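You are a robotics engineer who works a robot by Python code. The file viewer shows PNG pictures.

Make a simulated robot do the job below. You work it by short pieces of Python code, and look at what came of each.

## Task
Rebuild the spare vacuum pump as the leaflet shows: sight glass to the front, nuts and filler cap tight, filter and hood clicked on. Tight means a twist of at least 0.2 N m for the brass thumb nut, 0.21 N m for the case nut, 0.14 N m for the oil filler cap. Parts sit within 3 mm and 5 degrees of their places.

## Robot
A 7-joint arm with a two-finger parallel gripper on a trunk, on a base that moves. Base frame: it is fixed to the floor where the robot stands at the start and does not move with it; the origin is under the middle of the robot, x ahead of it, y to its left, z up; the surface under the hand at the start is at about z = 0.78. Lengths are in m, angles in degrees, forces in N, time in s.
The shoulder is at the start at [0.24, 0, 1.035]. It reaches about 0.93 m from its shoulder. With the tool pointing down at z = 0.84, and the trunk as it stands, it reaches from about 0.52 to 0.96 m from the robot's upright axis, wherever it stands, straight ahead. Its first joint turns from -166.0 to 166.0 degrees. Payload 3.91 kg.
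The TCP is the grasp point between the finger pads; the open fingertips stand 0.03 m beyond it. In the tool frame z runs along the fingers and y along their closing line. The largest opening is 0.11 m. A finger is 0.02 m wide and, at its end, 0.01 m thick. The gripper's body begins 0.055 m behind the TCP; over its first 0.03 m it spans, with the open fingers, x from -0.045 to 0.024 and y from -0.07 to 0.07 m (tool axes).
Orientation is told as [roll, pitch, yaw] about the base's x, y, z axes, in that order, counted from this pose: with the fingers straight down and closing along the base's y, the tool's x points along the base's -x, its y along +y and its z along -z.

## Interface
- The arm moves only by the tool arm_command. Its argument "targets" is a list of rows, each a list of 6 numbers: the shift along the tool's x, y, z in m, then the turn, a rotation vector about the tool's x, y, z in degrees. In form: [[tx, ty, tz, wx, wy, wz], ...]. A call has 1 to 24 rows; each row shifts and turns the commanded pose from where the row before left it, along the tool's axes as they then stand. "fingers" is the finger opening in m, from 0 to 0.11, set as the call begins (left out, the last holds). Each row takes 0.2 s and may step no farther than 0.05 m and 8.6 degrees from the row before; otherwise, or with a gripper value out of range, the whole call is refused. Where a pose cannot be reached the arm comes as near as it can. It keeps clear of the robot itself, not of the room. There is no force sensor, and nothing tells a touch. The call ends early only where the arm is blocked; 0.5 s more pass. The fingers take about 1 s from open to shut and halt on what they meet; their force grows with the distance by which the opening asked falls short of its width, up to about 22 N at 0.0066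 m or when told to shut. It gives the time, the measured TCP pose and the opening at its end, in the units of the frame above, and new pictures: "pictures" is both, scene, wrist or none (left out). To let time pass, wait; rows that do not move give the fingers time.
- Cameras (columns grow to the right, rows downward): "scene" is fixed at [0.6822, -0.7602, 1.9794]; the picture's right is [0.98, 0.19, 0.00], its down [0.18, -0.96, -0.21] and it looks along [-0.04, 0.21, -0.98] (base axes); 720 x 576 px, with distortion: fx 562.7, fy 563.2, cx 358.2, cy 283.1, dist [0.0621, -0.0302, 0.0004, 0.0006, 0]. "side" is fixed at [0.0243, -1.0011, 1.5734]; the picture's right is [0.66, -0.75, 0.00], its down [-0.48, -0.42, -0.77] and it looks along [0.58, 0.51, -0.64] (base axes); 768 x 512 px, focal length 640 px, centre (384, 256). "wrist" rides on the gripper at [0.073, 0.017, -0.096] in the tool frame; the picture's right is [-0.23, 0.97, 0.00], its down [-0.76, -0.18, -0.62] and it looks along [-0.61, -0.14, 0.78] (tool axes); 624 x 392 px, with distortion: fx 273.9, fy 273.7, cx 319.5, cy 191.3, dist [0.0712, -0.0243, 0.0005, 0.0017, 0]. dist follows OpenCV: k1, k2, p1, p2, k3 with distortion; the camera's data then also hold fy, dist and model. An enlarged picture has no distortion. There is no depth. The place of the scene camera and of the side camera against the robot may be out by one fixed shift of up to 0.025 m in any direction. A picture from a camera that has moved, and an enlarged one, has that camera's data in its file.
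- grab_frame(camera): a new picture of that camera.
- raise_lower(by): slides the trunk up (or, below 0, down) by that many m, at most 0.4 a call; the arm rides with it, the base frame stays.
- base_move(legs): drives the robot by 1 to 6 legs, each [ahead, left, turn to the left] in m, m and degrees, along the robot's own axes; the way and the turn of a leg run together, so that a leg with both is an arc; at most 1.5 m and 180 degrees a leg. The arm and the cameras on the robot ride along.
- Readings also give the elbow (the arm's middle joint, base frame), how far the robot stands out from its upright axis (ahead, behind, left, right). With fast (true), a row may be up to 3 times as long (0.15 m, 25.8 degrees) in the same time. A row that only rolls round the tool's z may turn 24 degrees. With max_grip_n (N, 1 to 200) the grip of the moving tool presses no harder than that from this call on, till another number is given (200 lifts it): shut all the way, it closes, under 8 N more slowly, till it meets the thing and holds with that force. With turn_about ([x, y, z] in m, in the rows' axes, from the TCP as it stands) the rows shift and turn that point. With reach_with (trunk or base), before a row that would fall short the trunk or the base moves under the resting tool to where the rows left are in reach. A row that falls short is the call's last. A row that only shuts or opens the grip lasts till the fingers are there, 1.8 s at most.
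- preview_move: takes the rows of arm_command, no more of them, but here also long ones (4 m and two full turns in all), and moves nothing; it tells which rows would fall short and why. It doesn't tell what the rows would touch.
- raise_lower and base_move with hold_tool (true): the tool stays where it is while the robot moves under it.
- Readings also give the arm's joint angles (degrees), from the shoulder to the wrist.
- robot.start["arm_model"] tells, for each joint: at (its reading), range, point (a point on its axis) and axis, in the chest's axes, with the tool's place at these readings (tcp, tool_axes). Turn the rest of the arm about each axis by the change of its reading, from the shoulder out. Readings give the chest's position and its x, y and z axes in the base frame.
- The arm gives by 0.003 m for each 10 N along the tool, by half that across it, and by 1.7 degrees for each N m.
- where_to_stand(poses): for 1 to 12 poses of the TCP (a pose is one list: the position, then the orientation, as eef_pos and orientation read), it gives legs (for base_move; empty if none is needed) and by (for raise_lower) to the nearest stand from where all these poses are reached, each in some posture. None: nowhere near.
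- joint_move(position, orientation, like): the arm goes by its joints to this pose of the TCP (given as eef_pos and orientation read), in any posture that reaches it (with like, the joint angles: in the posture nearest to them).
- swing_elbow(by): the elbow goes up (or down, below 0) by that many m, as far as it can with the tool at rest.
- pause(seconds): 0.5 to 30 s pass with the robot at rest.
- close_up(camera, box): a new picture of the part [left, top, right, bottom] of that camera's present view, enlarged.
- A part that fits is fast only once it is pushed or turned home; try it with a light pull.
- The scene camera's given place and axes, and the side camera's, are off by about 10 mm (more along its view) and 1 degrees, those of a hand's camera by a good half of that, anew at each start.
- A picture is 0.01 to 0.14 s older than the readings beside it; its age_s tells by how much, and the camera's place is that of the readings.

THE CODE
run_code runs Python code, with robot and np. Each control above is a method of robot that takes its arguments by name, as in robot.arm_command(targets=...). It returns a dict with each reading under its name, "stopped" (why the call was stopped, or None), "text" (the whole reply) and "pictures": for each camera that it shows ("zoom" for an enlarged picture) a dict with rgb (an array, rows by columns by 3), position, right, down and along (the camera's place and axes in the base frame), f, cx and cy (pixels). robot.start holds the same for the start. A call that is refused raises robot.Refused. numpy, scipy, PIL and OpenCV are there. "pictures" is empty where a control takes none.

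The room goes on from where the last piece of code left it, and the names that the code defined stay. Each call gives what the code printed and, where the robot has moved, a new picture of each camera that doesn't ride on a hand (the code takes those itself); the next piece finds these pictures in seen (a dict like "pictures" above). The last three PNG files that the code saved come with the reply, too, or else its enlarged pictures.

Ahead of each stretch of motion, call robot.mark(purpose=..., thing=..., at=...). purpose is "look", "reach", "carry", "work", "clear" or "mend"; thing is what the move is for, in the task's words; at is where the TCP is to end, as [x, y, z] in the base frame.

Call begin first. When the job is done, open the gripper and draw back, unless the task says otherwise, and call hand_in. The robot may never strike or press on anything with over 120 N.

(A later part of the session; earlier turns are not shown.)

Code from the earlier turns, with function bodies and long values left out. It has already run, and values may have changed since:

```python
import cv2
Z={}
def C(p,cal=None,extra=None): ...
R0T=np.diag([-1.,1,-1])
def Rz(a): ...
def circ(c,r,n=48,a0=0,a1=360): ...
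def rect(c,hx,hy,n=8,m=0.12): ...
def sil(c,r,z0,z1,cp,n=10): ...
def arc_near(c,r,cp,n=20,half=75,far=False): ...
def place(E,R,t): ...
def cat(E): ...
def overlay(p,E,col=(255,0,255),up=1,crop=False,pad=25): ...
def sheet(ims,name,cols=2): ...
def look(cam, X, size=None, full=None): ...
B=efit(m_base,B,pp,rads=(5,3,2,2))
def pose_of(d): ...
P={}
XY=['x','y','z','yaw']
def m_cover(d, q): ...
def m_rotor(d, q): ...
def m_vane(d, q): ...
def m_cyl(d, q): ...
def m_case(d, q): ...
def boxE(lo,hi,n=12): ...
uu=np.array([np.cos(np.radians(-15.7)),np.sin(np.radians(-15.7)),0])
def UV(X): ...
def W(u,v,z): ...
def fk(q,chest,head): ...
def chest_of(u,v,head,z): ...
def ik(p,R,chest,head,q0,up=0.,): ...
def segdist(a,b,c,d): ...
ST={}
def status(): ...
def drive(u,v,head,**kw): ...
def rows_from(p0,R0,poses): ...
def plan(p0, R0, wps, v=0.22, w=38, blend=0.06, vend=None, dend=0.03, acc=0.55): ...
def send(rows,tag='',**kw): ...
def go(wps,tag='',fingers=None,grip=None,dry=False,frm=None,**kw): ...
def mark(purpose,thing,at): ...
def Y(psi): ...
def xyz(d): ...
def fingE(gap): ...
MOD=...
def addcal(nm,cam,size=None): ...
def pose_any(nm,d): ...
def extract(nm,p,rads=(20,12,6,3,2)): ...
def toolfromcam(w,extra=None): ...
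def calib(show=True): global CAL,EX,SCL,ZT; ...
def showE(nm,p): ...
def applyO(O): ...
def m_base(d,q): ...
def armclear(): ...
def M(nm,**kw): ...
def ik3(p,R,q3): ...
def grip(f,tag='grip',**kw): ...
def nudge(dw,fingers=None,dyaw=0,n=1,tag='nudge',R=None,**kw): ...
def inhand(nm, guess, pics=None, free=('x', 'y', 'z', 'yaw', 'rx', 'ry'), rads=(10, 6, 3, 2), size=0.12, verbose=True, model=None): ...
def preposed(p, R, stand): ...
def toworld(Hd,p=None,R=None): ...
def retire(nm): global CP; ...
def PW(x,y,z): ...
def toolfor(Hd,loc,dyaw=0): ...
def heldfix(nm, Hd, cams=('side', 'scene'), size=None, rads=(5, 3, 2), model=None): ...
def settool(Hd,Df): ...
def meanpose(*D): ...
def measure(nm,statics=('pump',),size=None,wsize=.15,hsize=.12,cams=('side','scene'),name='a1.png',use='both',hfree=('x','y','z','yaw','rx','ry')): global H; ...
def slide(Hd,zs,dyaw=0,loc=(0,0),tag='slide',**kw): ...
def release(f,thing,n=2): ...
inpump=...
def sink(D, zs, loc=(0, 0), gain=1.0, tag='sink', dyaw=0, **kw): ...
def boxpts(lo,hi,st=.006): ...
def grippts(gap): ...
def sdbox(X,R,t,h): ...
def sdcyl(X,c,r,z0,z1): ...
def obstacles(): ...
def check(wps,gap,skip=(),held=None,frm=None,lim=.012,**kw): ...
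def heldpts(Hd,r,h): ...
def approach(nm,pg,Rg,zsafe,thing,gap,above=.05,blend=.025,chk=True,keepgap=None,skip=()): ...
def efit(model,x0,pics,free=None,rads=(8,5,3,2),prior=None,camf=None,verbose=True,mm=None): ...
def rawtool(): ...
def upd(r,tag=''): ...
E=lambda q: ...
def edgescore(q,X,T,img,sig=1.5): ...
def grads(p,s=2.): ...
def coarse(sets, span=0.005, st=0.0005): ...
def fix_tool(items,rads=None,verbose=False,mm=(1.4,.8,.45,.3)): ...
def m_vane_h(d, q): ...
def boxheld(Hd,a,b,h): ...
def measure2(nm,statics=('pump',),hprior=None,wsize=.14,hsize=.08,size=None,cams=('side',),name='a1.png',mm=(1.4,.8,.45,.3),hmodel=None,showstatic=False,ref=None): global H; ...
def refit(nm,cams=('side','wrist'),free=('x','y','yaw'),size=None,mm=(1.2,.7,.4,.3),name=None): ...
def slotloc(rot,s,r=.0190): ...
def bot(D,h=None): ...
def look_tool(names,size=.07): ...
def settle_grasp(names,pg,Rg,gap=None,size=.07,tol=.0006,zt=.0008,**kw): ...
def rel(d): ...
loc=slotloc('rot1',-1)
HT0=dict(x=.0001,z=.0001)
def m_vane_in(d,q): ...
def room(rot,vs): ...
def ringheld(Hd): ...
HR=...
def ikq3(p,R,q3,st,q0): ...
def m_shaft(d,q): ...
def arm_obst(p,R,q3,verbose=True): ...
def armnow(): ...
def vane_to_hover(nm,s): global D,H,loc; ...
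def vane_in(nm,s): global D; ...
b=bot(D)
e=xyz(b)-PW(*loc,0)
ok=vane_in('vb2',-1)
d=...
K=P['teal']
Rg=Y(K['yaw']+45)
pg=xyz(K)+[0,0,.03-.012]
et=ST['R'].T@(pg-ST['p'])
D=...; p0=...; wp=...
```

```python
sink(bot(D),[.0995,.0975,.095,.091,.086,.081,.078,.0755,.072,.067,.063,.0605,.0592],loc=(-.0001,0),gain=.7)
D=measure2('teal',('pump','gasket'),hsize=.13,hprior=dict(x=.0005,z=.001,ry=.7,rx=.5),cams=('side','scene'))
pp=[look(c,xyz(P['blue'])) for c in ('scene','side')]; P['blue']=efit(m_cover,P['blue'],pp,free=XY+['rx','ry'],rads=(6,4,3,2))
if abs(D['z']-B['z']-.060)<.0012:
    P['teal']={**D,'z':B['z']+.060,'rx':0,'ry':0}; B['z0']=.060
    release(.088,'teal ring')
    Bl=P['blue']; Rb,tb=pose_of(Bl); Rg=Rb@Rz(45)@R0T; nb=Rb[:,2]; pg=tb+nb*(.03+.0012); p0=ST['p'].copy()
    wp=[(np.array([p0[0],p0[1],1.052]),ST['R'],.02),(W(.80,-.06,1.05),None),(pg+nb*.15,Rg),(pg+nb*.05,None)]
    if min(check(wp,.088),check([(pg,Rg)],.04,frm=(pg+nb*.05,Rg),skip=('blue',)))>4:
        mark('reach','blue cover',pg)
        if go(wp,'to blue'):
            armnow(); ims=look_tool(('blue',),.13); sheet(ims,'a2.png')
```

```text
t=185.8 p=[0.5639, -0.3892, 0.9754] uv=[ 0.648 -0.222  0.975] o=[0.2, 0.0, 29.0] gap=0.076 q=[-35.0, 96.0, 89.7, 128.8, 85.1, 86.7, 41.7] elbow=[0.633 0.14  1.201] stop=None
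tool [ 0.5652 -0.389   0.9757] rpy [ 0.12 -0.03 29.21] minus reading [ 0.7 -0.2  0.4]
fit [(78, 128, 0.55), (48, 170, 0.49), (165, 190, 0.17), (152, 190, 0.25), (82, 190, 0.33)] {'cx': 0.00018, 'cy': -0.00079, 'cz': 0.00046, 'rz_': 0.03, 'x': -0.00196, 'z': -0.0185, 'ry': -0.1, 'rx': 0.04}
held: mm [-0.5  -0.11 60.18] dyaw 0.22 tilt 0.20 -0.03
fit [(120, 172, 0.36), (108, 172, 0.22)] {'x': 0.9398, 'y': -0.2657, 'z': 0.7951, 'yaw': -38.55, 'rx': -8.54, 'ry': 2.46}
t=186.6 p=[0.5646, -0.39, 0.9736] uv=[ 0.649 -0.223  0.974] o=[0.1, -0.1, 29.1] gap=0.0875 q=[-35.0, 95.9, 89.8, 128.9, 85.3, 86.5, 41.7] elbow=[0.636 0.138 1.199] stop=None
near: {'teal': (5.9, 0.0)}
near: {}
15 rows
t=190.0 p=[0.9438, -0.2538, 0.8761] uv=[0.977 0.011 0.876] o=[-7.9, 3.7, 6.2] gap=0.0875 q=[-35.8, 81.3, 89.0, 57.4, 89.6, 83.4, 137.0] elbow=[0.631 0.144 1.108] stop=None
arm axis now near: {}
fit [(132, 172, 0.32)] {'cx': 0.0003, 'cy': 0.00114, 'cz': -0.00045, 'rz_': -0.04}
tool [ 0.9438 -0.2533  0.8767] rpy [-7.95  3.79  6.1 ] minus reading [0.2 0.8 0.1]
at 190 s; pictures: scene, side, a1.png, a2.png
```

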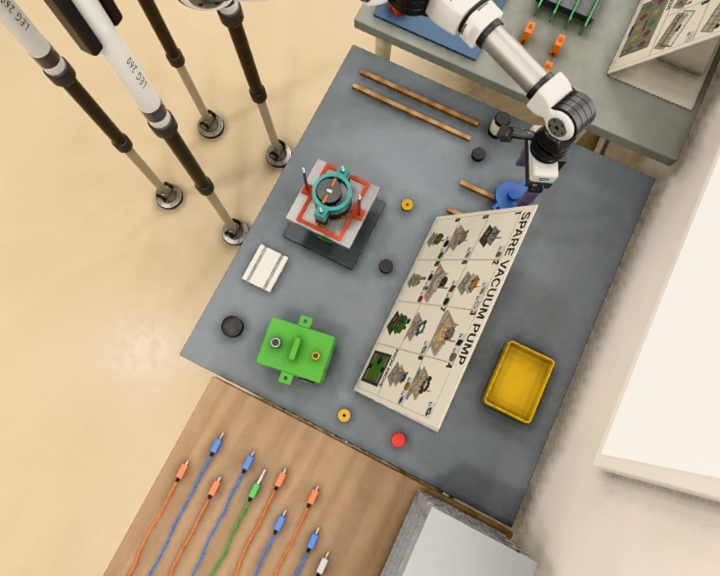

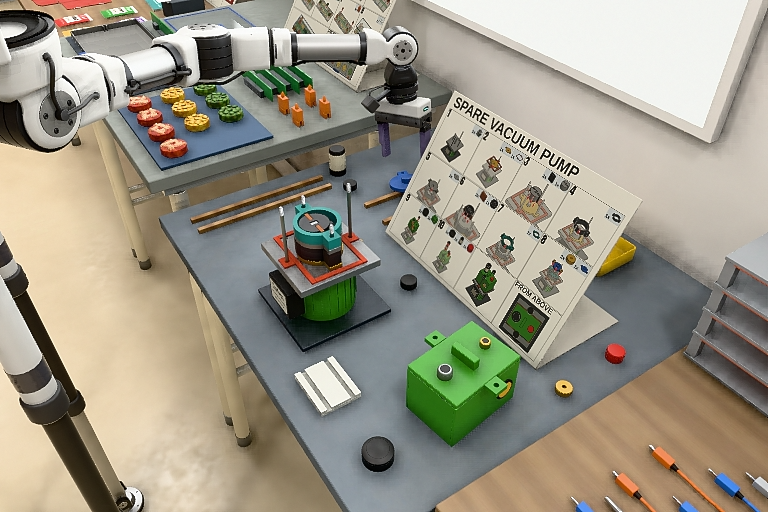

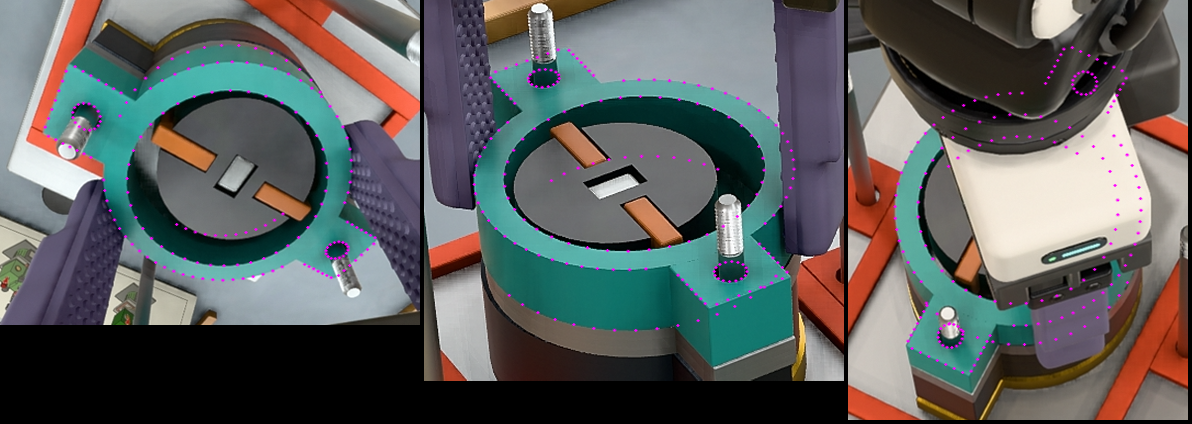

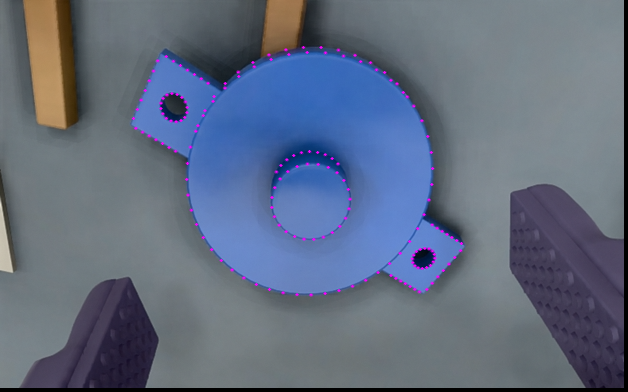

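```python
pg=tb+nb*(.03+.0018)
settle_grasp(('blue',),pg,Rg,gap=.038,size=.13,tol=.001,zt=.0012)
H=rel(P['blue']); grip(0.0); H,ims=inhand('blue',{k:H[k] for k in ('x','y','z','yaw','rx','ry')},size=.13)
hov,Rp=toolfor(H,(0,0,.0806+.008+.012)); p0=ST['p'].copy(); zc=B['z']+.1085+.008+.012-H['z']
wp=[(p0+nb*.05+[0,0,.08],None,.05),(W(.78,-.08,zc),None),(np.array([hov[0],hov[1],zc]),Rp,.02),(hov,None)]
if check(wp,.023,skip=('blue',),held=ringheld(H),lim=.02)>4:
    mark('carry','blue cover',toolfor(H,(0,0,.068))[0])
    if go(wp,'carry blue',vend=.05,dend=.01):
        H,ims=inhand('blue',H,size=.13)
        D=measure2('blue',('pump','gasket'),hsize=.13,hprior=HR,cams=('side','scene'))
```

```text
5 rows
t=191.9 p=[0.9415, -0.2622, 0.8272] uv=[0.977 0.002 0.827] o=[-8.3, 3.1, 6.3] gap=0.038 q=[-34.3, 77.5, 90.9, 55.1, 91.5, 78.8, 137.8] elbow=[0.631 0.131 1.085] stop=None
fit [(115, 172, 0.29)] {'cx': -0.00101, 'cy': 0.00128, 'cz': 0.00075, 'rz_': -0.03}
tool [ 0.9412 -0.2612  0.8272] rpy [-8.33  3.14  6.28] minus reading [-0.6  1.1  0.4]
error in tool axes [-0.01  0.37  0.64]
t=192.7 p=[0.9414, -0.2624, 0.8273] uv=[0.977 0.002 0.827] o=[-8.3, 3.1, 6.3] gap=0.0227 q=[-34.3, 77.5, 90.9, 55.1, 91.5, 78.8, 137.8] elbow=[0.631 0.131 1.085] stop=None
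fit [(113, 172, 0.23)] {'x': -0.00035, 'y': -3e-05, 'z': -0.03149, 'yaw': -44.78, 'rx': -0.05, 'ry': 0.12}
near: {'held-studF': (17.2, 0.98), 'held-studB': (12.3, 0.88), 'held-studL': (12.0, 0.98), 'held-studR': (12.0, 0.98)}
16 rows
t=196.5 p=[0.5648, -0.3888, 1.0256] uv=[ 0.649 -0.221  1.026] o=[0.0, -0.1, 29.2] gap=0.0226 q=[-35.1, 98.0, 82.4, 127.6, 79.1, 91.1, 42.2] elbow=[0.635 0.136 1.217] stop=None
fit [(121, 172, 0.22)] {'x': -0.0005, 'y': -6e-05, 'z': -0.03127, 'yaw': -44.88, 'rx': 0.26, 'ry': 0.42}
tool [ 0.5658 -0.39    1.0259] rpy [-0.  -0.  29.3] minus reading [ 0.5 -0.1  0.5]
fit [(38, 128, 0.37), (42, 170, 0.28), (121, 172, 0.25), (113, 172, 0.34), (84, 172, 0.32)] {'cx': 2e-05, 'cy': 0.00065, 'cz': 0.00073, 'rz_': 0.18, 'x': -0.00047, 'y': -0.00011, 'z': -0.03134, 'yaw': -44.82, 'ry': 0.08, 'rx': 0.25}
held: mm [ 1.53  0.09 97.92] dyaw 0.11 tilt 0.17 0.19
at 196 s; pictures: scene, side, a1.png
```

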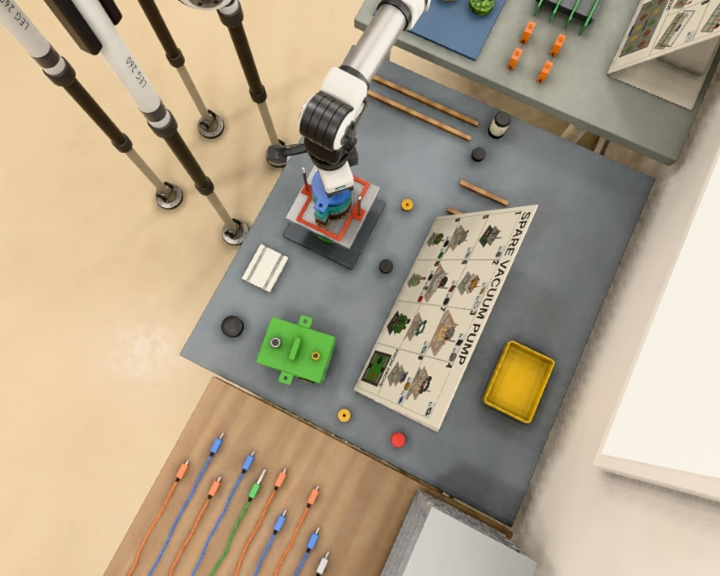

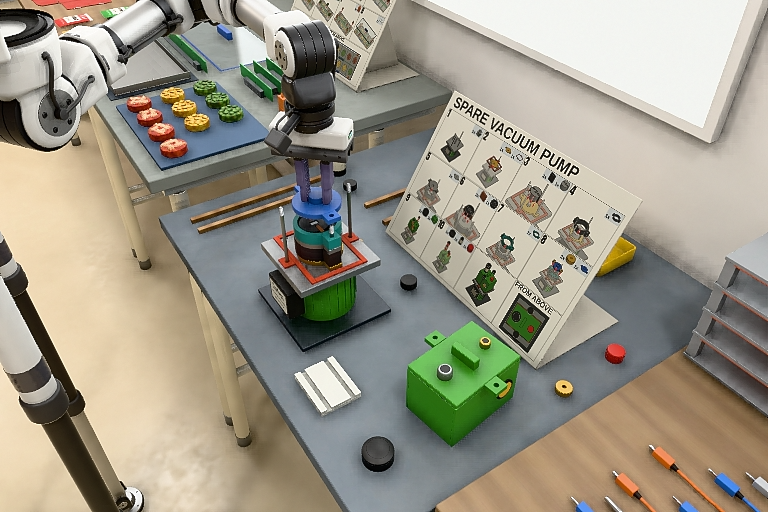

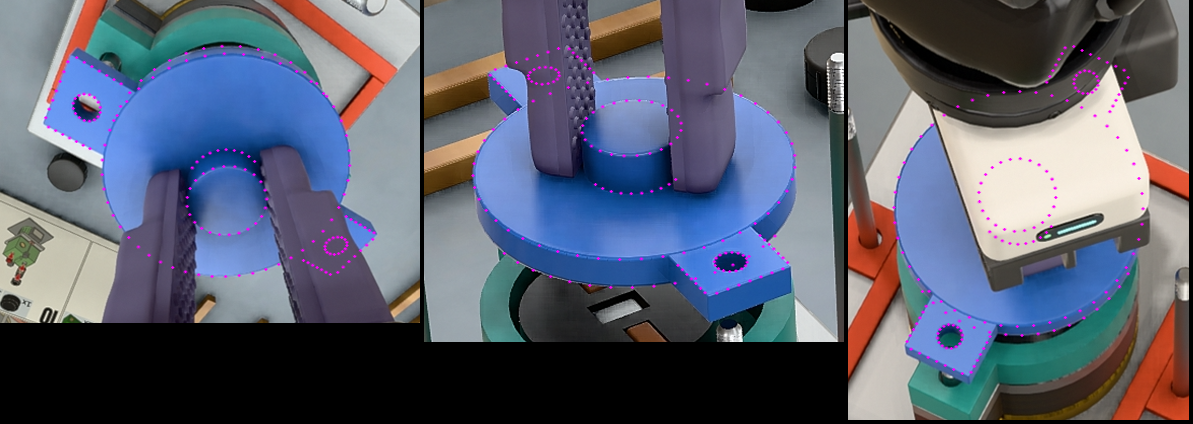

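```python
sink(D,[.095,.0922,.0908],gain=.7)
D=measure2('blue',('pump','gasket'),hsize=.13,hprior=HT0,cams=('side','scene'))
e=Rz(-B['yaw'])@(xyz(D)-xyz(B))
if np.hypot(*e[:2])<.002:
    sink(D,[.0898,.0882,.086,.083,.079,.0745,.071,.0685,.0672],gain=.7)
    D=measure2('blue',('pump','gasket'),hsize=.13,hprior=dict(x=.0005,z=.001,ry=.7,rx=.5),cams=('side','scene'))
pp=[look(k,xyz(P['bn1'])) for k in ('side',)]+[look(k,xyz(P['kn1'])) for k in ('side',)]
sheet([cv2.resize(overlay(p,M(k),crop=True,pad=20,col=(255,0,255)),None,fx=3.5,fy=3.5,interpolation=cv2.INTER_CUBIC) for p,k in zip(pp,('bn1','kn1'))],'a2.png')
```

```text
t=197.3 p=[0.5636, -0.392, 1.0188] uv=[ 0.649 -0.225  1.019] o=[0.0, -0.1, 29.2] gap=0.0226 q=[-35.0, 97.6, 83.4, 128.0, 80.1, 90.6, 41.9] elbow=[0.634 0.138 1.215] stop=None
tool [ 0.5647 -0.3905  1.019 ] rpy [ 0.   -0.08 29.3 ] minus reading [0.2 0.5 0.6]
fit [(43, 128, 0.5), (45, 170, 0.39), (122, 172, 0.25), (117, 172, 0.37), (84, 172, 0.35)] {'cx': -0.00064, 'cy': -0.00081, 'cz': 0.00127, 'rz_': 0.21, 'x': -0.00046, 'z': -0.03135}
held: mm [ 0.67 -0.59 91.14] dyaw 0.13 tilt 0.21 0.12
t=199.3 p=[0.5653, -0.39, 0.9961] uv=[ 0.65  -0.222  0.996] o=[-0.1, -0.2, 29.2] gap=0.0226 q=[-34.9, 96.2, 86.5, 128.6, 83.2, 88.9, 41.5] elbow=[0.633 0.139 1.205] stop=None
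tool [ 0.5642 -0.3905  0.9964] rpy [-0.1  -0.11 29.31] minus reading [-0.9 -0.9 -0.1]
fit [(59, 128, 0.59), (52, 170, 0.28), (116, 172, 0.28), (111, 172, 0.45), (88, 172, 0.36)] {'cx': -0.0007, 'cy': -0.00147, 'cz': -0.00068, 'rz_': 0.07, 'x': -0.0005, 'z': -0.03135, 'ry': 0.37, 'rx': 0.39}
held: mm [ 0.15 -0.89 68.06] dyaw 0.04 tilt 0.13 0.37
at 199 s; pictures: scene, side, a1.png, a2.png
```

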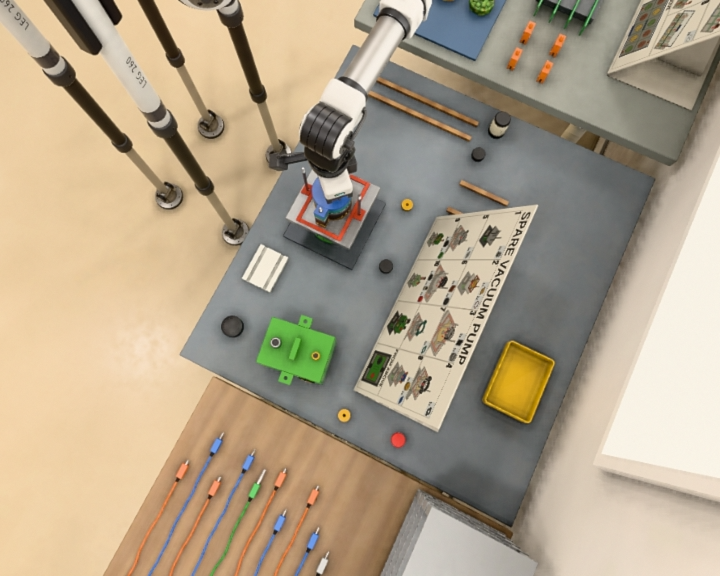

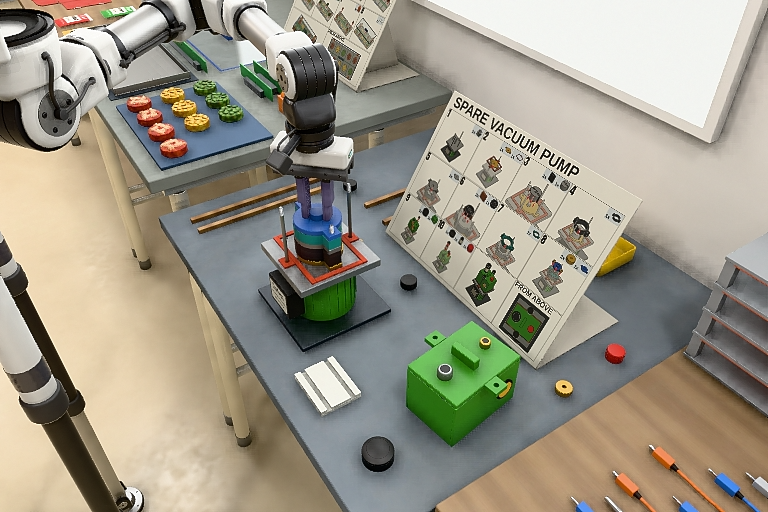

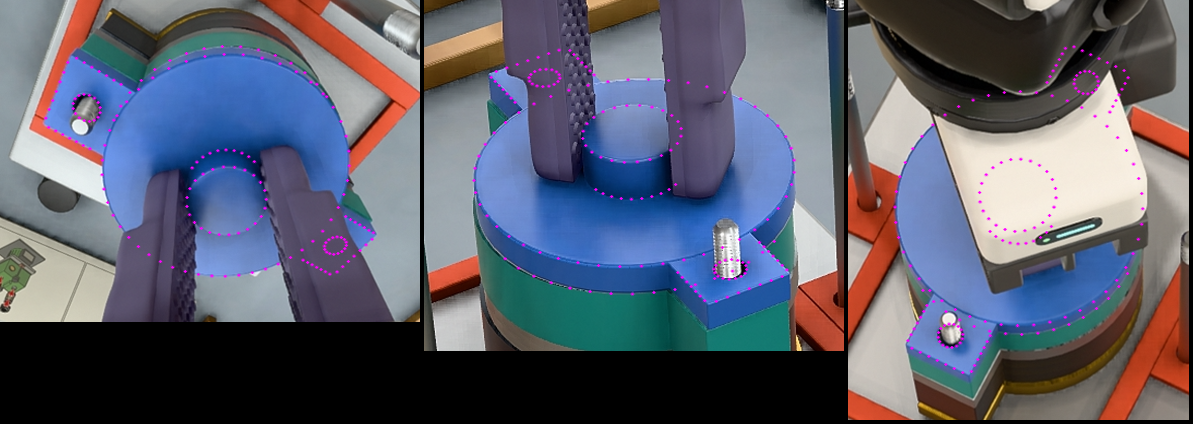

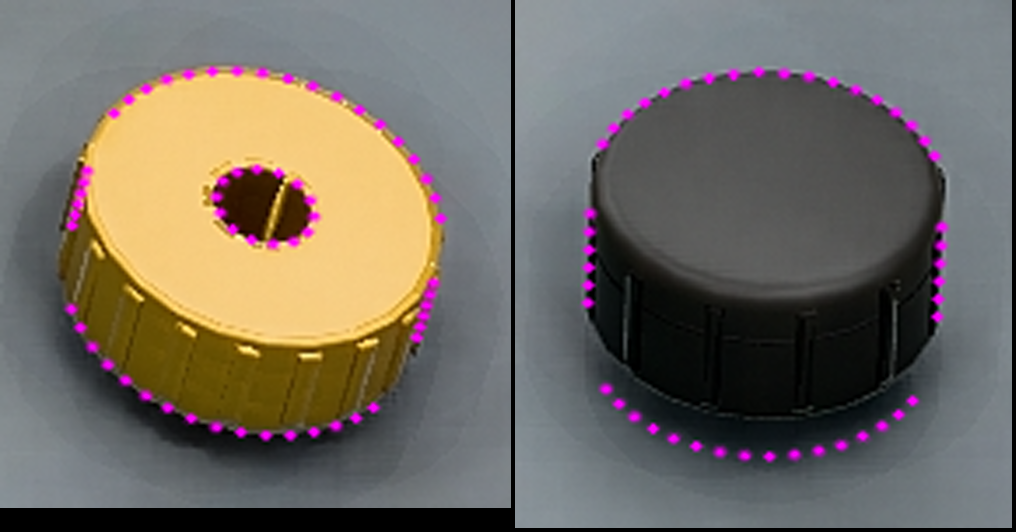

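```python
P['blue']={**D,'z':B['z']+.068,'rx':0,'ry':0}; B['z0']=.068
def m_nut(d,q):  # origin top centre
    R,t=pose_of(d); cp=R.T@(q['position']-t)
    E=[arc_near([0,0,-d['ch']*.5],d['R']-d['ch']*.4,cp,22,78,far=True),arc_near([0,0,-d['h']],d['R']-.0002,cp,14,55)]+sil([0,0],d['R'],-d['h']*.85,-d['h']*.3,cp,5)
    if d.get('rh'): E+=[circ([0,0,0],d['rh'],20),arc_near([0,0,0],d['R']-.0007,cp,12,70)]
    return place(E,R,t)
for nm in ('bn1','bn2'): P[nm].update(z=ZT+.014,h=.010,R=.0122,ch=.0005,rh=.0033); MOD[nm]=m_nut
for nm in ('kn1','kn2'): P[nm].update(z=ZT+.0175,h=.013,R=.015,ch=.0015); MOD[nm]=m_nut
P['red'].update(ch=.0015); MOD['red']=m_nut
ims=[]
for nm,cams,fr in (('bn1',('scene','side'),['x','y','z','h','R','rh']),('bn2',('scene',),['x','y']),('kn1',('scene','side'),['x','y','z','h','R']),('kn2',('scene','side'),['x','y','z','h','R']),('red',('scene','side'),['x','y','z','h','R'])):
    pp=[look(k,xyz(P[nm])) for k in cams]; P[nm]=efit(m_nut,P[nm],pp,free=fr,rads=(4,3,2)); ims+=[overlay(p,M(nm),crop=250) for p in pp]
    if nm=='bn1': P['bn2'].update({k:P[nm][k] for k in ('z','h','R','rh')})
sheet(ims,'a1.png',5)
release(.038,'blue cover')
N=P['bn2']; Rg=Y(128); pg=xyz(N)+[0,0,.03-.009]; p0=ST['p'].copy()
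wp=[(np.array([p0[0],p0[1],1.052]),ST['R'],.02),(np.array([pg[0],pg[1],1.04]),Rz(-20)@Rg),(pg+[0,0,.04],Rg)]
if min(check(wp,.04,lim=.02),check([(pg,Rg)],.04,frm=(pg+[0,0,.04],Rg),lim=.02))>4:
    mark('reach','brass thumb nut',pg)
    if go(wp,'to bn2',w=42): armnow(); ims=look_tool(('bn2',),.06); sheet(ims,'a2.png')
```

```text
fit [(66, 78, 0.12), (64, 78, 0.48)] {'x': 0.6656, 'y': -0.79891, 'z': 0.79267, 'h': 0.00979, 'R': 0.01258, 'rh': 0.00339}
fit [(61, 78, 0.18)] {'x': 0.71502, 'y': -0.32674}
fit [(44, 46, 0.14), (38, 46, 0.22)] {'x': 0.69422, 'y': -0.47382, 'z': 0.79751, 'h': 0.01318, 'R': 0.01525}
fit [(45, 46, 0.2), (37, 46, 0.12)] {'x': 0.85235, 'y': -0.17894, 'z': 0.79769, 'h': 0.01401, 'R': 0.01498}
fit [(39, 46, 0.49), (46, 46, 0.17)] {'x': 0.78255, 'y': -0.82536, 'z': 0.79636, 'h': 0.0175, 'R': 0.0143}
t=200.1 p=[0.5654, -0.3901, 0.9958] uv=[ 0.65  -0.223  0.996] o=[-0.1, -0.2, 29.2] gap=0.0373 q=[-34.9, 96.2, 86.6, 128.6, 83.2, 88.9, 41.5] elbow=[0.633 0.139 1.205] stop=None
near: {'pumpplate': (12.1, 0.98), 'studB': (13.6, 0.2), 'studL': (18.4, 0.0), 'teal': (18.6, 0.0), 'blue': (10.6, 0.0), 'rot2': (19.1, 0.0), 'vb1': (19.2, 0.0)}
near: {'pumpplate': (2.6, 0.2), 'pumpfoot': (14.6, 0.8), 'bn2': (7.5, 0.6)}
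at 200 s; pictures: scene, side, a1.png
```

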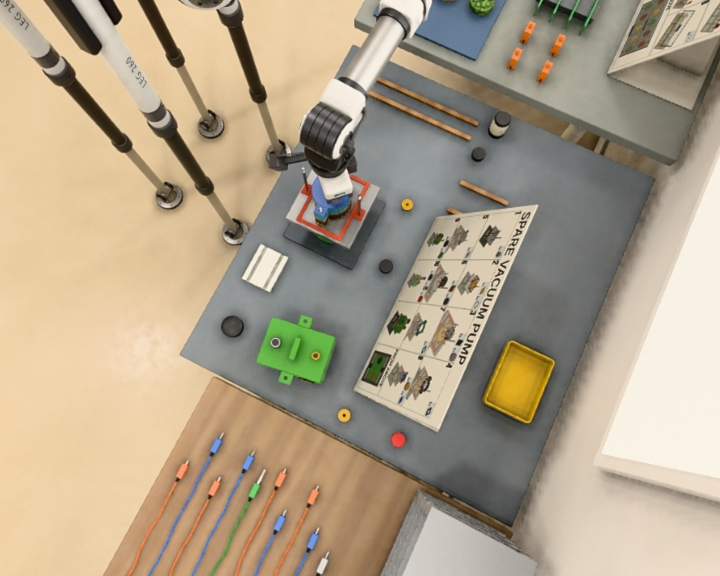

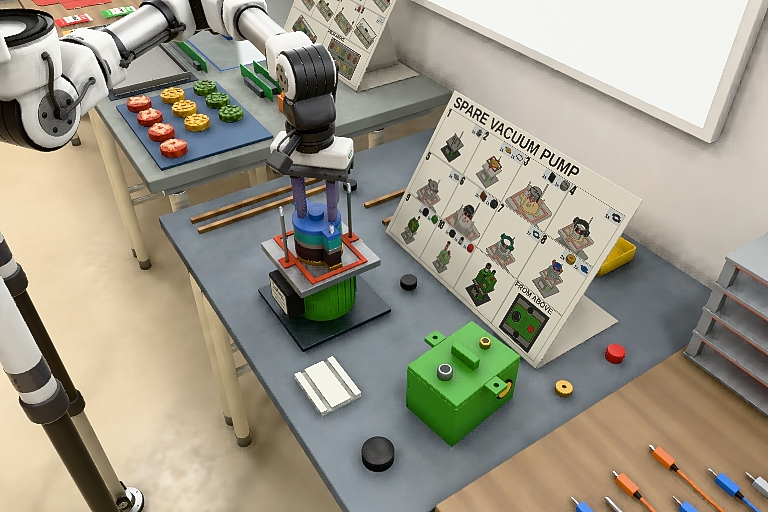

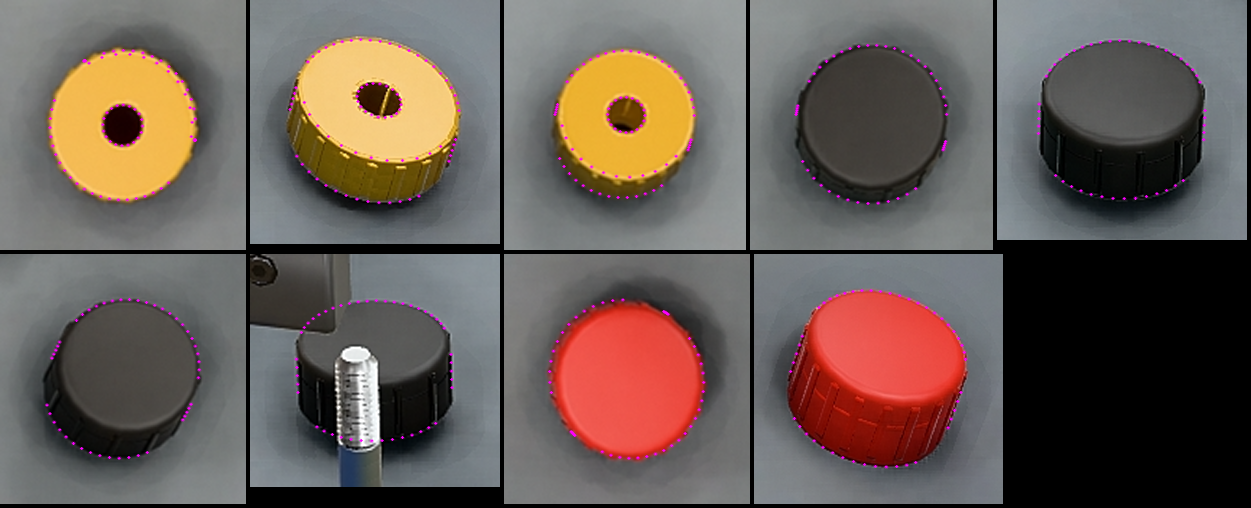

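```python
for psi in (155,170,185,200): print(psi,end=' '); check([(pg,Y(psi))],.04,frm=(pg+[0,0,.12],Y(psi)),lim=.03,skip=('bn2',))
Rg=Y(185); p0=ST['p'].copy()
wp=[(np.array([p0[0],p0[1],1.052]),ST['R'],.02),(np.array([pg[0]+.005,pg[1]+.005,1.04]),Rz(-25)@Rg,.03),(pg+[0,0,.11],Rg,.001),(pg+[0,0,.04],None)]
if min(check(wp,.04,lim=.02),check([(pg,Rg)],.04,frm=(pg+[0,0,.04],Rg),lim=.02))>6:
    mark('reach','brass thumb nut',pg)
    if go(wp,'to bn2',w=42): armnow(); ims=look_tool(('bn2',),.06); sheet(ims,'a2.png')
```

```text
155 near: {'pumpplate': (8.5, 0.92), 'pumpfoot': (25.7, 0.92), 'leaflet': (28.2, 0.92)}
170 near: {'pumpplate': (11.2, 0.92), 'leaflet': (23.8, 0.92)}
185 near: {'pumpplate': (16.0, 0.92), 'leaflet': (20.1, 0.92)}
200 near: {'pumpplate': (16.1, 0.92)}
near: {'studB': (14.1, 0.18), 'studL': (18.4, 0.0), 'teal': (18.8, 0.0), 'blue': (10.8, 0.0), 'rot2': (19.3, 0.0), 'vb1': (19.4, 0.0)}
near: {'pumpplate': (16.0, 0.8), 'bn2': (7.5, 0.6)}
23 rows
t=205.3 p=[0.7106, -0.3264, 0.8505] uv=[ 0.772 -0.122  0.85 ] o=[0.0, 0.0, -175.1] gap=0.0378 q=[-41.1, 96.9, 111.1, 110.1, 90.6, 67.8, -88.4] elbow=[0.612 0.171 1.193] stop=None
arm axis now near: {}
fit [(52, 78, 0.58)] {'cx': 0.00176, 'cy': -0.00145, 'cz': -0.00027, 'rz_': -0.04}
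tool [ 0.7125 -0.3272  0.8513] rpy [   0.01    0.04 -175.06] minus reading [ 1.8 -1.1  0.3]
at 205 s; pictures: scene, side, a2.png
```

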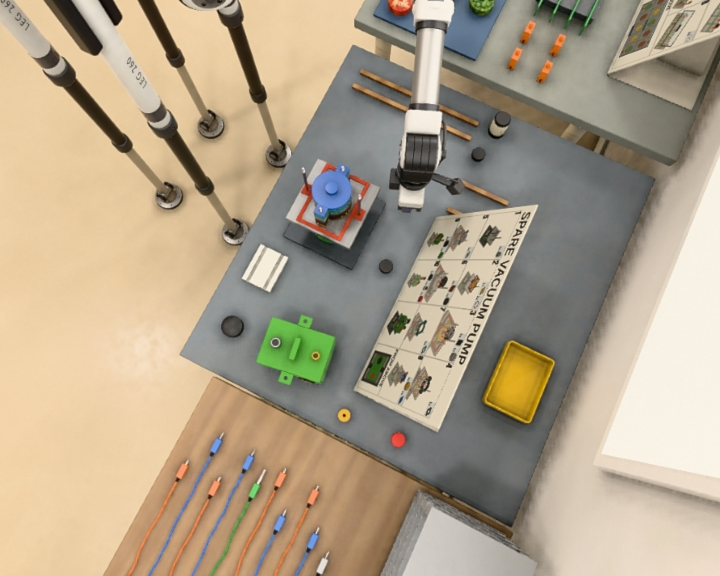

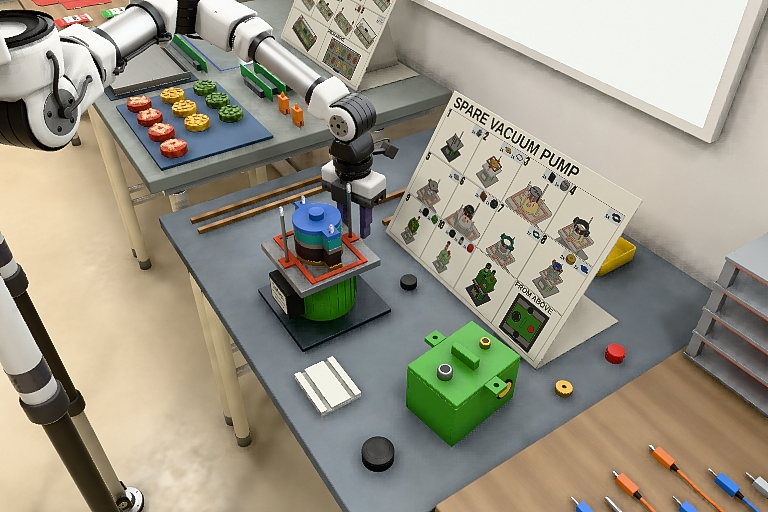

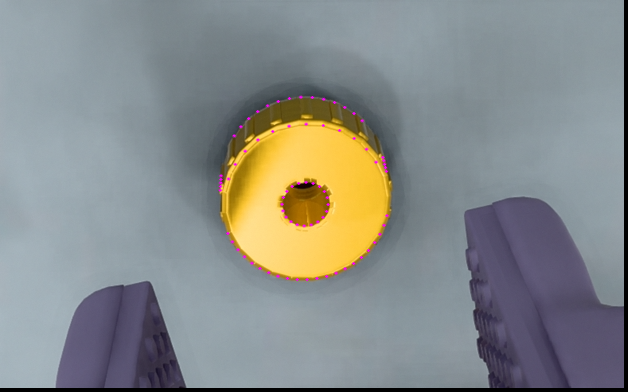

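```python
settle_grasp(('bn2',),pg,Rg,size=.06,tol=.0012,zt=.001)
H=rel(P['bn2']); H.update(y=0,rx=0,ry=0,yaw=0); grip(0.0)
H,ims=inhand('bn2',{k:H[k] for k in ('x','y','z','yaw','rx','ry')},size=.05,free=('x','y'),rads=(8,5,3,2))
def toolfor_r(Hd,loc,psi):
    Ru=Rz(psi); return PW(*loc)-Ru@xyz(Hd),Ru@R0T
loc=(0,.046); hov,Rp=toolfor_r(H,(*loc,.0806+.014+.010),235); p0=ST['p'].copy(); zc=B['z']+.1085+.014+.012-H['z']
wp=[(np.array([p0[0],p0[1],zc]),ST['R'],.05),(np.array([hov[0],hov[1],zc]),Rp,.02),(hov,None)]
if check(wp,.024,skip=('bn2',),held=heldpts(H,.0125,.014))>4:
    mark('carry','brass thumb nut',toolfor_r(H,(*loc,.083),235)[0])
    if go(wp,'carry bn2',vend=.05,dend=.01,w=42):
        HN=dict(x=.0007,y=.0003,z=.0007,ry=.5,rx=.3)
        D=measure2('bn2',('pump','gasket','blue'),hsize=.05,hprior=HN)
```

```text
4 rows
t=206.3 p=[0.7163, -0.3243, 0.815] uv=[ 0.777 -0.118  0.815] o=[0.0, 0.0, -175.1] gap=0.0378 q=[-40.0, 93.8, 114.4, 107.5, 93.8, 65.5, -88.0] elbow=[0.617 0.169 1.173] stop=None
fit [(52, 78, 0.72)] {'cx': 0.0015, 'cy': -0.00203, 'cz': 0.00058, 'rz_': -0.11}
tool [ 0.7169 -0.3248  0.816 ] rpy [   0.01    0.06 -175.  ] minus reading [ 1.  -1.2  0.8]
error in tool axes [-2.01  1.77  2.33]
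t=206.8 p=[0.7135, -0.326, 0.8126] uv=[ 0.775 -0.121  0.813] o=[0.0, 0.0, -175.1] gap=0.0378 q=[-39.6, 93.6, 114.6, 107.5, 94.1, 65.4, -88.5] elbow=[0.621 0.166 1.169] stop=None
fit [(51, 78, 0.61)] {'cx': 0.00125, 'cy': 4e-05, 'cz': 0.00146, 'rz_': -0.08}
tool [ 0.7154 -0.327   0.8141] rpy [   0.05    0.07 -175.02] minus reading [ 1.5 -0.4  1.5]
t=207.6 p=[0.7135, -0.326, 0.8126] uv=[ 0.775 -0.121  0.813] o=[0.0, 0.0, -175.1] gap=0.0239 q=[-39.6, 93.6, 114.6, 107.5, 94.1, 65.4, -88.5] elbow=[0.621 0.166 1.169] stop=None
fit [(52, 78, 0.6)] {'x': 0.00043, 'y': -0.0002}
near: {}
15 rows
t=211.0 p=[0.5774, -0.3486, 1.0236] uv=[ 0.65  -0.179  1.024] o=[-0.2, 0.2, -124.8] gap=0.0239 q=[-44.1, 109.1, 86.3, 130.8, 73.0, 80.6, -156.5] elbow=[0.592 0.174 1.276] stop=None
tool [ 0.5793 -0.3499  1.0231] rpy [  -0.21    0.24 -124.87] minus reading [ 1.6 -0.9 -1.1]
fit [(40, 128, 0.69), (40, 170, 0.55), (53, 172, 0.79), (57, 78, 0.46), (27, 78, 0.78)] {'cx': 0.00127, 'cy': -0.00064, 'cz': -0.00202, 'rz_': -0.02, 'x': -0.0002, 'y': 0.0, 'z': -0.01992, 'ry': -0.71, 'rx': 0.03}
held: mm [  3.92  42.85 106.14] dyaw 70.76 tilt -0.29 0.42
at 211 s; pictures: scene, side, a1.png
```

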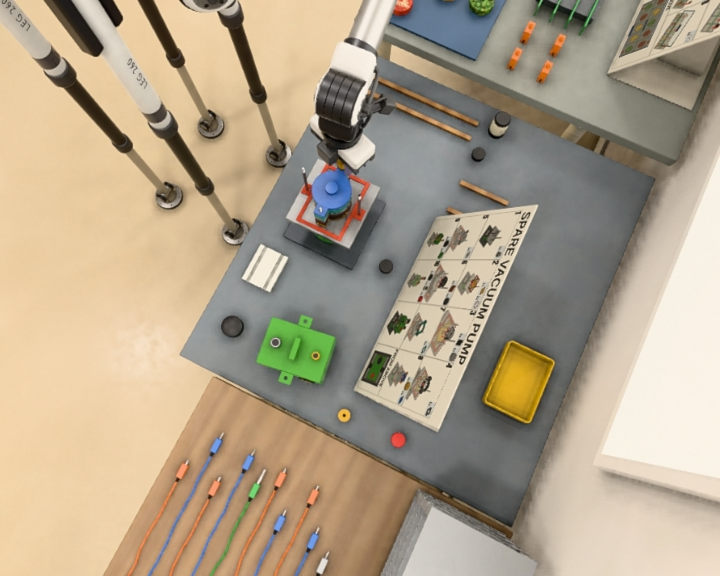

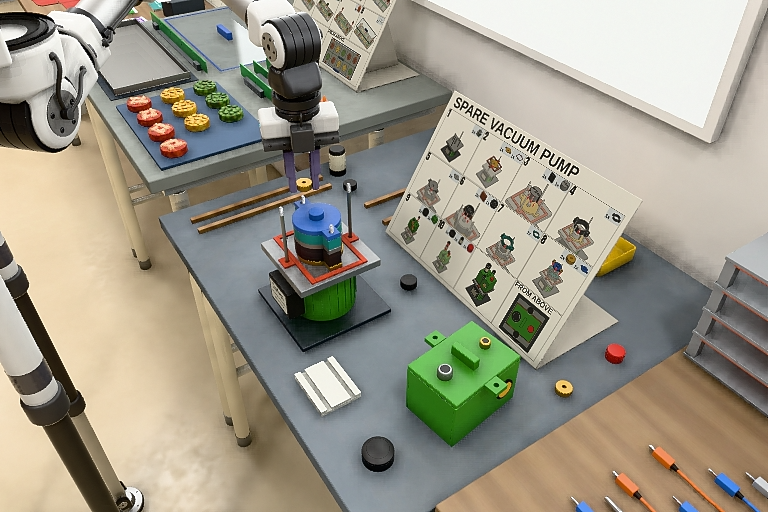

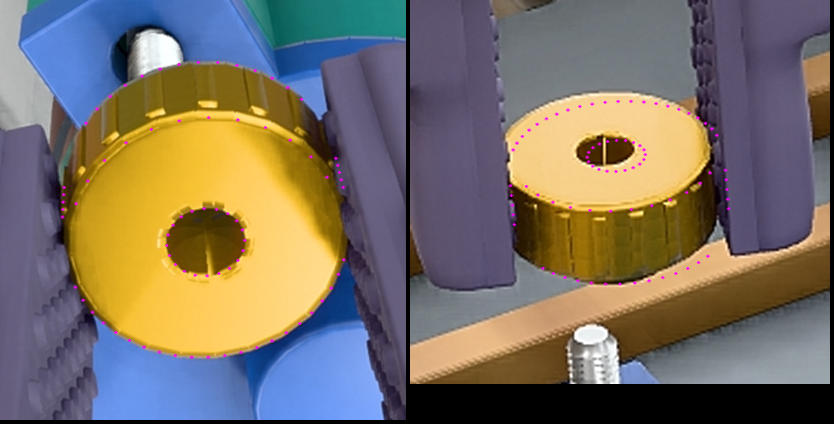

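```python
HELD=[None]
def occluders():
    O=obstacles(); F=[f for k,f in O.items() if k not in ('wall','pumpfoot','bin','shaft',HELD[0]) and not k.startswith(('v','rot','stud'))]
    p,R=rawtool(); g=ST['finger_gap']
    for lo,hi in [([-.024,-.055,-.10],[.024,.055,-.055]),([-.046,-.031,-.125],[-.024,.031,-.078]),([-.04,-.04,-.25],[.04,.04,-.10])]+[([-.011,s*(g/2+.0075)-.0075,-.06],[.011,s*(g/2+.0075)+.0075,.01]) for s in (1,-1)]+[([-.011,s*(g/2+.005)-.005,0],[.011,s*(g/2+.005)+.005,.031]) for s in (1,-1)]:
        lo,hi=np.array(lo),np.array(hi); F.append(lambda X,c=p+R@((lo+hi)/2),h=(hi-lo)/2,R=R:sdbox(X,R,c,h)-.0015)
    return F
def heldsdf():
    if HELD[0] is None: return []
    D=toworld(H,*rawtool()); R,t=pose_of(D)
    if HELD[0]=='case': return [lambda X:sdbox(X,R,t-[0,0,.046],[.049,.068,.048])]
    return [lambda X:sdcyl(X,t,D['R']+.002,t[2]-D['h']-.004,t[2]+.001)]
def visible(X,cp,F):
    d=cp-X; L=np.linalg.norm(d,axis=1,keepdims=True); s=np.r_[np.arange(.004,.12,.003),np.arange(.12,.4,.01)]
    Q=X[:,None,:]+(d/L)[:,None,:]*np.minimum(s[None,:,None],L[:,None,:]-.02); Qf=Q.reshape(-1,3); m=np.min([f(Qf) for f in F],0).reshape(len(X),-1)
    return m.min(1)>-.0008
def Mv(nm,p,withheld=True):
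    q=C(p); X,T=cat(M(nm)(q)); k=visible(X,q['position'],occluders()+(heldsdf() if withheld else [])); 
    def f(q):
        X,T=cat(M(nm)(q)); return [(X[k],T[k])]
    f.n=int(k.sum()); return f
def m_plate(d,q):
    R,t=pose_of(B); return place(rect([d['ox'],d['oy'],0],d['a'],d['b'],24,.04),R,t)
MOD['top']=m_plate; P_top=dict(ox=0,oy=0,a=.074,b=.0715)
pp=[Z['sc_base'],Z['sd_base']]; P_top=efit(m_plate,P_top,pp,rads=(8,5,3,2))
_M=M
def M(nm,**kw): return (lambda q:m_plate(P_top,q)) if nm=='top' else _M(nm,**kw)
def measure2(nm,statics=('pump',),hprior=None,wsize=.14,hsize=.08,size=None,cams=('side',),name='a1.png',mm=(1.4,.8,.45,.3),hmodel=None,showstatic=False):
    global H
    hprior=hprior or dict(x=.001,z=.001,ry=1.5); mod=hmodel or MOD[nm]; HELD[0]=nm; its=[]
    for s in statics:
        p=look('wrist',xyz(P[s if s!='top' else 'pump'])+([0,0,.06] if s=='pump' else 0),wsize if s in('pump','gasket','case','top') else .11); m=Mv(s,p)
        if m.n>8: its.append((m,p))
    fix_tool(its); e0=ST['ex']; Dw=toworld(H)
    hp=[look('wrist',xyz(Dw)-[0,0,Dw.get('h',0)/2],hsize)]+[look(c,xyz(Dw)-[0,0,Dw.get('h',0)/2],size) for c in cams]; mods={id(p['rgb']):m for m,p in its}
    F=occluders(); vis={}
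    for p in hp:
        q=(C(p),C(p,extra=e0))[p['id']=='wrist']; vis[id(p['rgb'])]=visible(cat(mod(Dw,q))[0],q['position'],[lambda X,f=f:f(X)+.0015 for f in F])
    ex=lambda d:np.r_[d['cx'],d['cy'],d['cz'],e0[3],e0[4],np.radians(d['rz_'])]
    def held(d): return toworld({**H,**{k:d[k] for k in hprior}},*toolfromcam(ST['w'],ex(d)))
    def model(d,q):
        m=mods.get(id(q['rgb']))
        if m: return m(q)
        X,T=cat(mod(held(d),q)); k=vis[id(q['rgb'])]; return [(X[k],T[k])]
    camf=lambda p,d:(C(p),C(p,extra=ex(d)))[p['id']=='wrist']; hp=[p for p in hp if vis[id(p['rgb'])].sum()>5]
    d=efit(model,dict(cx=e0[0],cy=e0[1],cz=e0[2],rz_=np.degrees(e0[5]),**{k:H[k] for k in hprior}),[p for m,p in its]+hp,mm=mm,camf=camf,prior=dict(cx=.001,cy=.001,cz=.001,rz_=.15,**hprior))
    ST['ex']=ex(d); ST['p'],ST['R']=toolfromcam(ST['w'],ex(d)); D=held(d); H={**H,**{k:d[k] for k in hprior}}; print('held:',inpump(D))
    sheet([overlay(camf(p,d),lambda q:model(d,q),crop=360,pad=45) for p in hp]+([overlay(camf(p,d),m) for m,p in its[:2]] if showstatic else []),name,4); return D
H.update(x=.0003,y=0,z=-.0213,rx=0,ry=0)
D=measure2('bn2',('pump','gasket','blue','top'),hsize=.05,hprior=HN,showstatic=True,mm=(2,1.4,.8,.45,.3))
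```

```text
fit [(89, 96, 0.15), (59, 96, 0.81)] {'ox': -7e-05, 'oy': -0.00041, 'a': 0.07152, 'b': 0.07133}
tool [ 0.5791 -0.3484  1.0241] rpy [  -0.21    0.24 -124.57] minus reading [ 1.4  0.6 -0.1]
fit [(35, 45, 0.49), (63, 95, 0.4), (28, 63, 0.73), (25, 69, 0.75), (44, 73, 0.78), (56, 73, 0.44)] {'cx': 0.00072, 'cy': 0.00149, 'cz': -0.00052, 'rz_': 0.34, 'x': 0.00025, 'y': -1e-05, 'z': -0.02093, 'ry': 0.76, 'rx': 0.11}
held: mm [  3.05  44.08 106.63] dyaw 71.11 tilt 0.88 -0.48
at 211 s; pictures: a1.png
```

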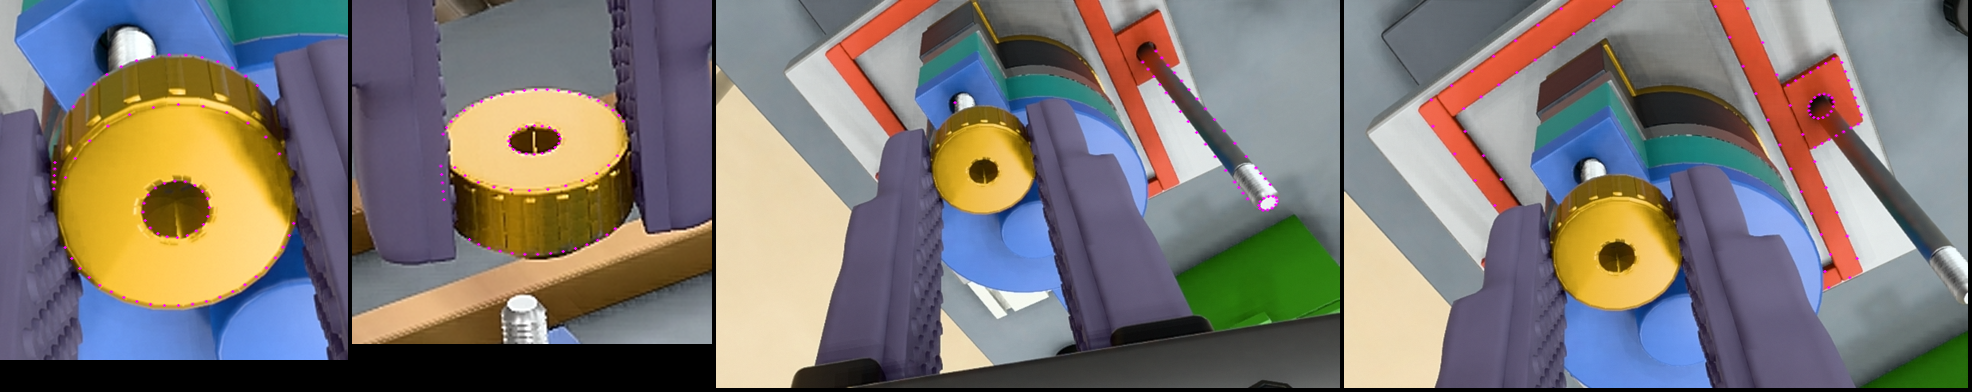

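```python
def refit_fixed(nm,free=('x','y','yaw'),size=None,cams=('scene','side'),mm=(1.5,.9,.6)):
    pp=[look(c,xyz(P[nm]),size) for c in cams]; F=occluders(); vis={id(p['rgb']):visible(cat(M(nm)(C(p)))[0],C(p)['position'],F) for p in pp}
    def mod(d,q):
        X,T=cat(MOD[nm](d,q)); k=vis[id(q['rgb'])]; return [(X[k],T[k])]
    P[nm]=efit(mod,P[nm],[p for p in pp if vis[id(p['rgb'])].sum()>5],free=list(free),mm=mm); print(nm,inpump(P[nm]))
refit_fixed('gasket',('x','y','z','yaw'),.19); refit_fixed('blue',('x','y','z','yaw'))
H.update(ry=0,rx=0)
HN=dict(x=.0005,y=.0002,z=.0005)
D=measure2('bn2',('pump','gasket','blue'),hsize=.05,hprior=HN)
sink(D,[.103,.0995,.0975,.0966],loc=loc,gain=.85)
D=measure2('bn2',('pump','gasket','blue'),hsize=.05,hprior=HT0)
```

```text
fit [(132, 149, 0.24), (129, 144, 0.18)] {'x': 0.56411, 'y': -0.38942, 'z': 0.90071, 'yaw': 164.5}
gasket mm [-0.04  0.59  3.84] dyaw 0.07 tilt 0.00 0.00
fit [(113, 143, 0.34), (147, 168, 0.44)] {'x': 0.56338, 'y': -0.38937, 'z': 0.96486, 'yaw': -15.56}
blue mm [-0.76  0.44 67.98] dyaw 0.02 tilt 0.00 0.00
tool [ 0.5791 -0.3484  1.0237] rpy [  -0.21    0.24 -124.84] minus reading [ 1.4  0.5 -0.6]
fit [(40, 47, 0.71), (77, 96, 0.25), (56, 63, 0.15), (41, 73, 0.83), (52, 73, 0.68)] {'cx': 0.0012, 'cy': 0.00095, 'cz': -0.00134, 'rz_': -0.04, 'x': 9e-05, 'y': -6e-05, 'z': -0.02019}
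held: mm [  3.25  44.13 106.56] dyaw 70.74 tilt 0.32 0.04
t=212.0 p=[0.5756, -0.3457, 1.0121] uv=[ 0.648 -0.177  1.012] o=[-0.2, 0.3, -124.8] gap=0.0239 q=[-44.2, 108.6, 87.8, 131.8, 74.4, 79.7, -157.1] elbow=[0.594 0.172 1.276] stop=None
tool [ 0.5768 -0.3454  1.0132] rpy [  -0.19    0.37 -124.82] minus reading [1.9 0.  1. ]
fit [(22, 44, 1.0), (70, 93, 0.27), (39, 53, 0.38), (41, 72, 0.84), (52, 71, 0.48)] {'cx': 0.00267, 'cy': -0.00018, 'cz': 0.00069, 'rz_': -0.01, 'x': 3e-05, 'z': -0.0202}
held: mm [ 0.21 46.47 96.1 ] dyaw 70.77 tilt 0.41 -0.05
at 212 s; pictures: scene, side, a1.png
```

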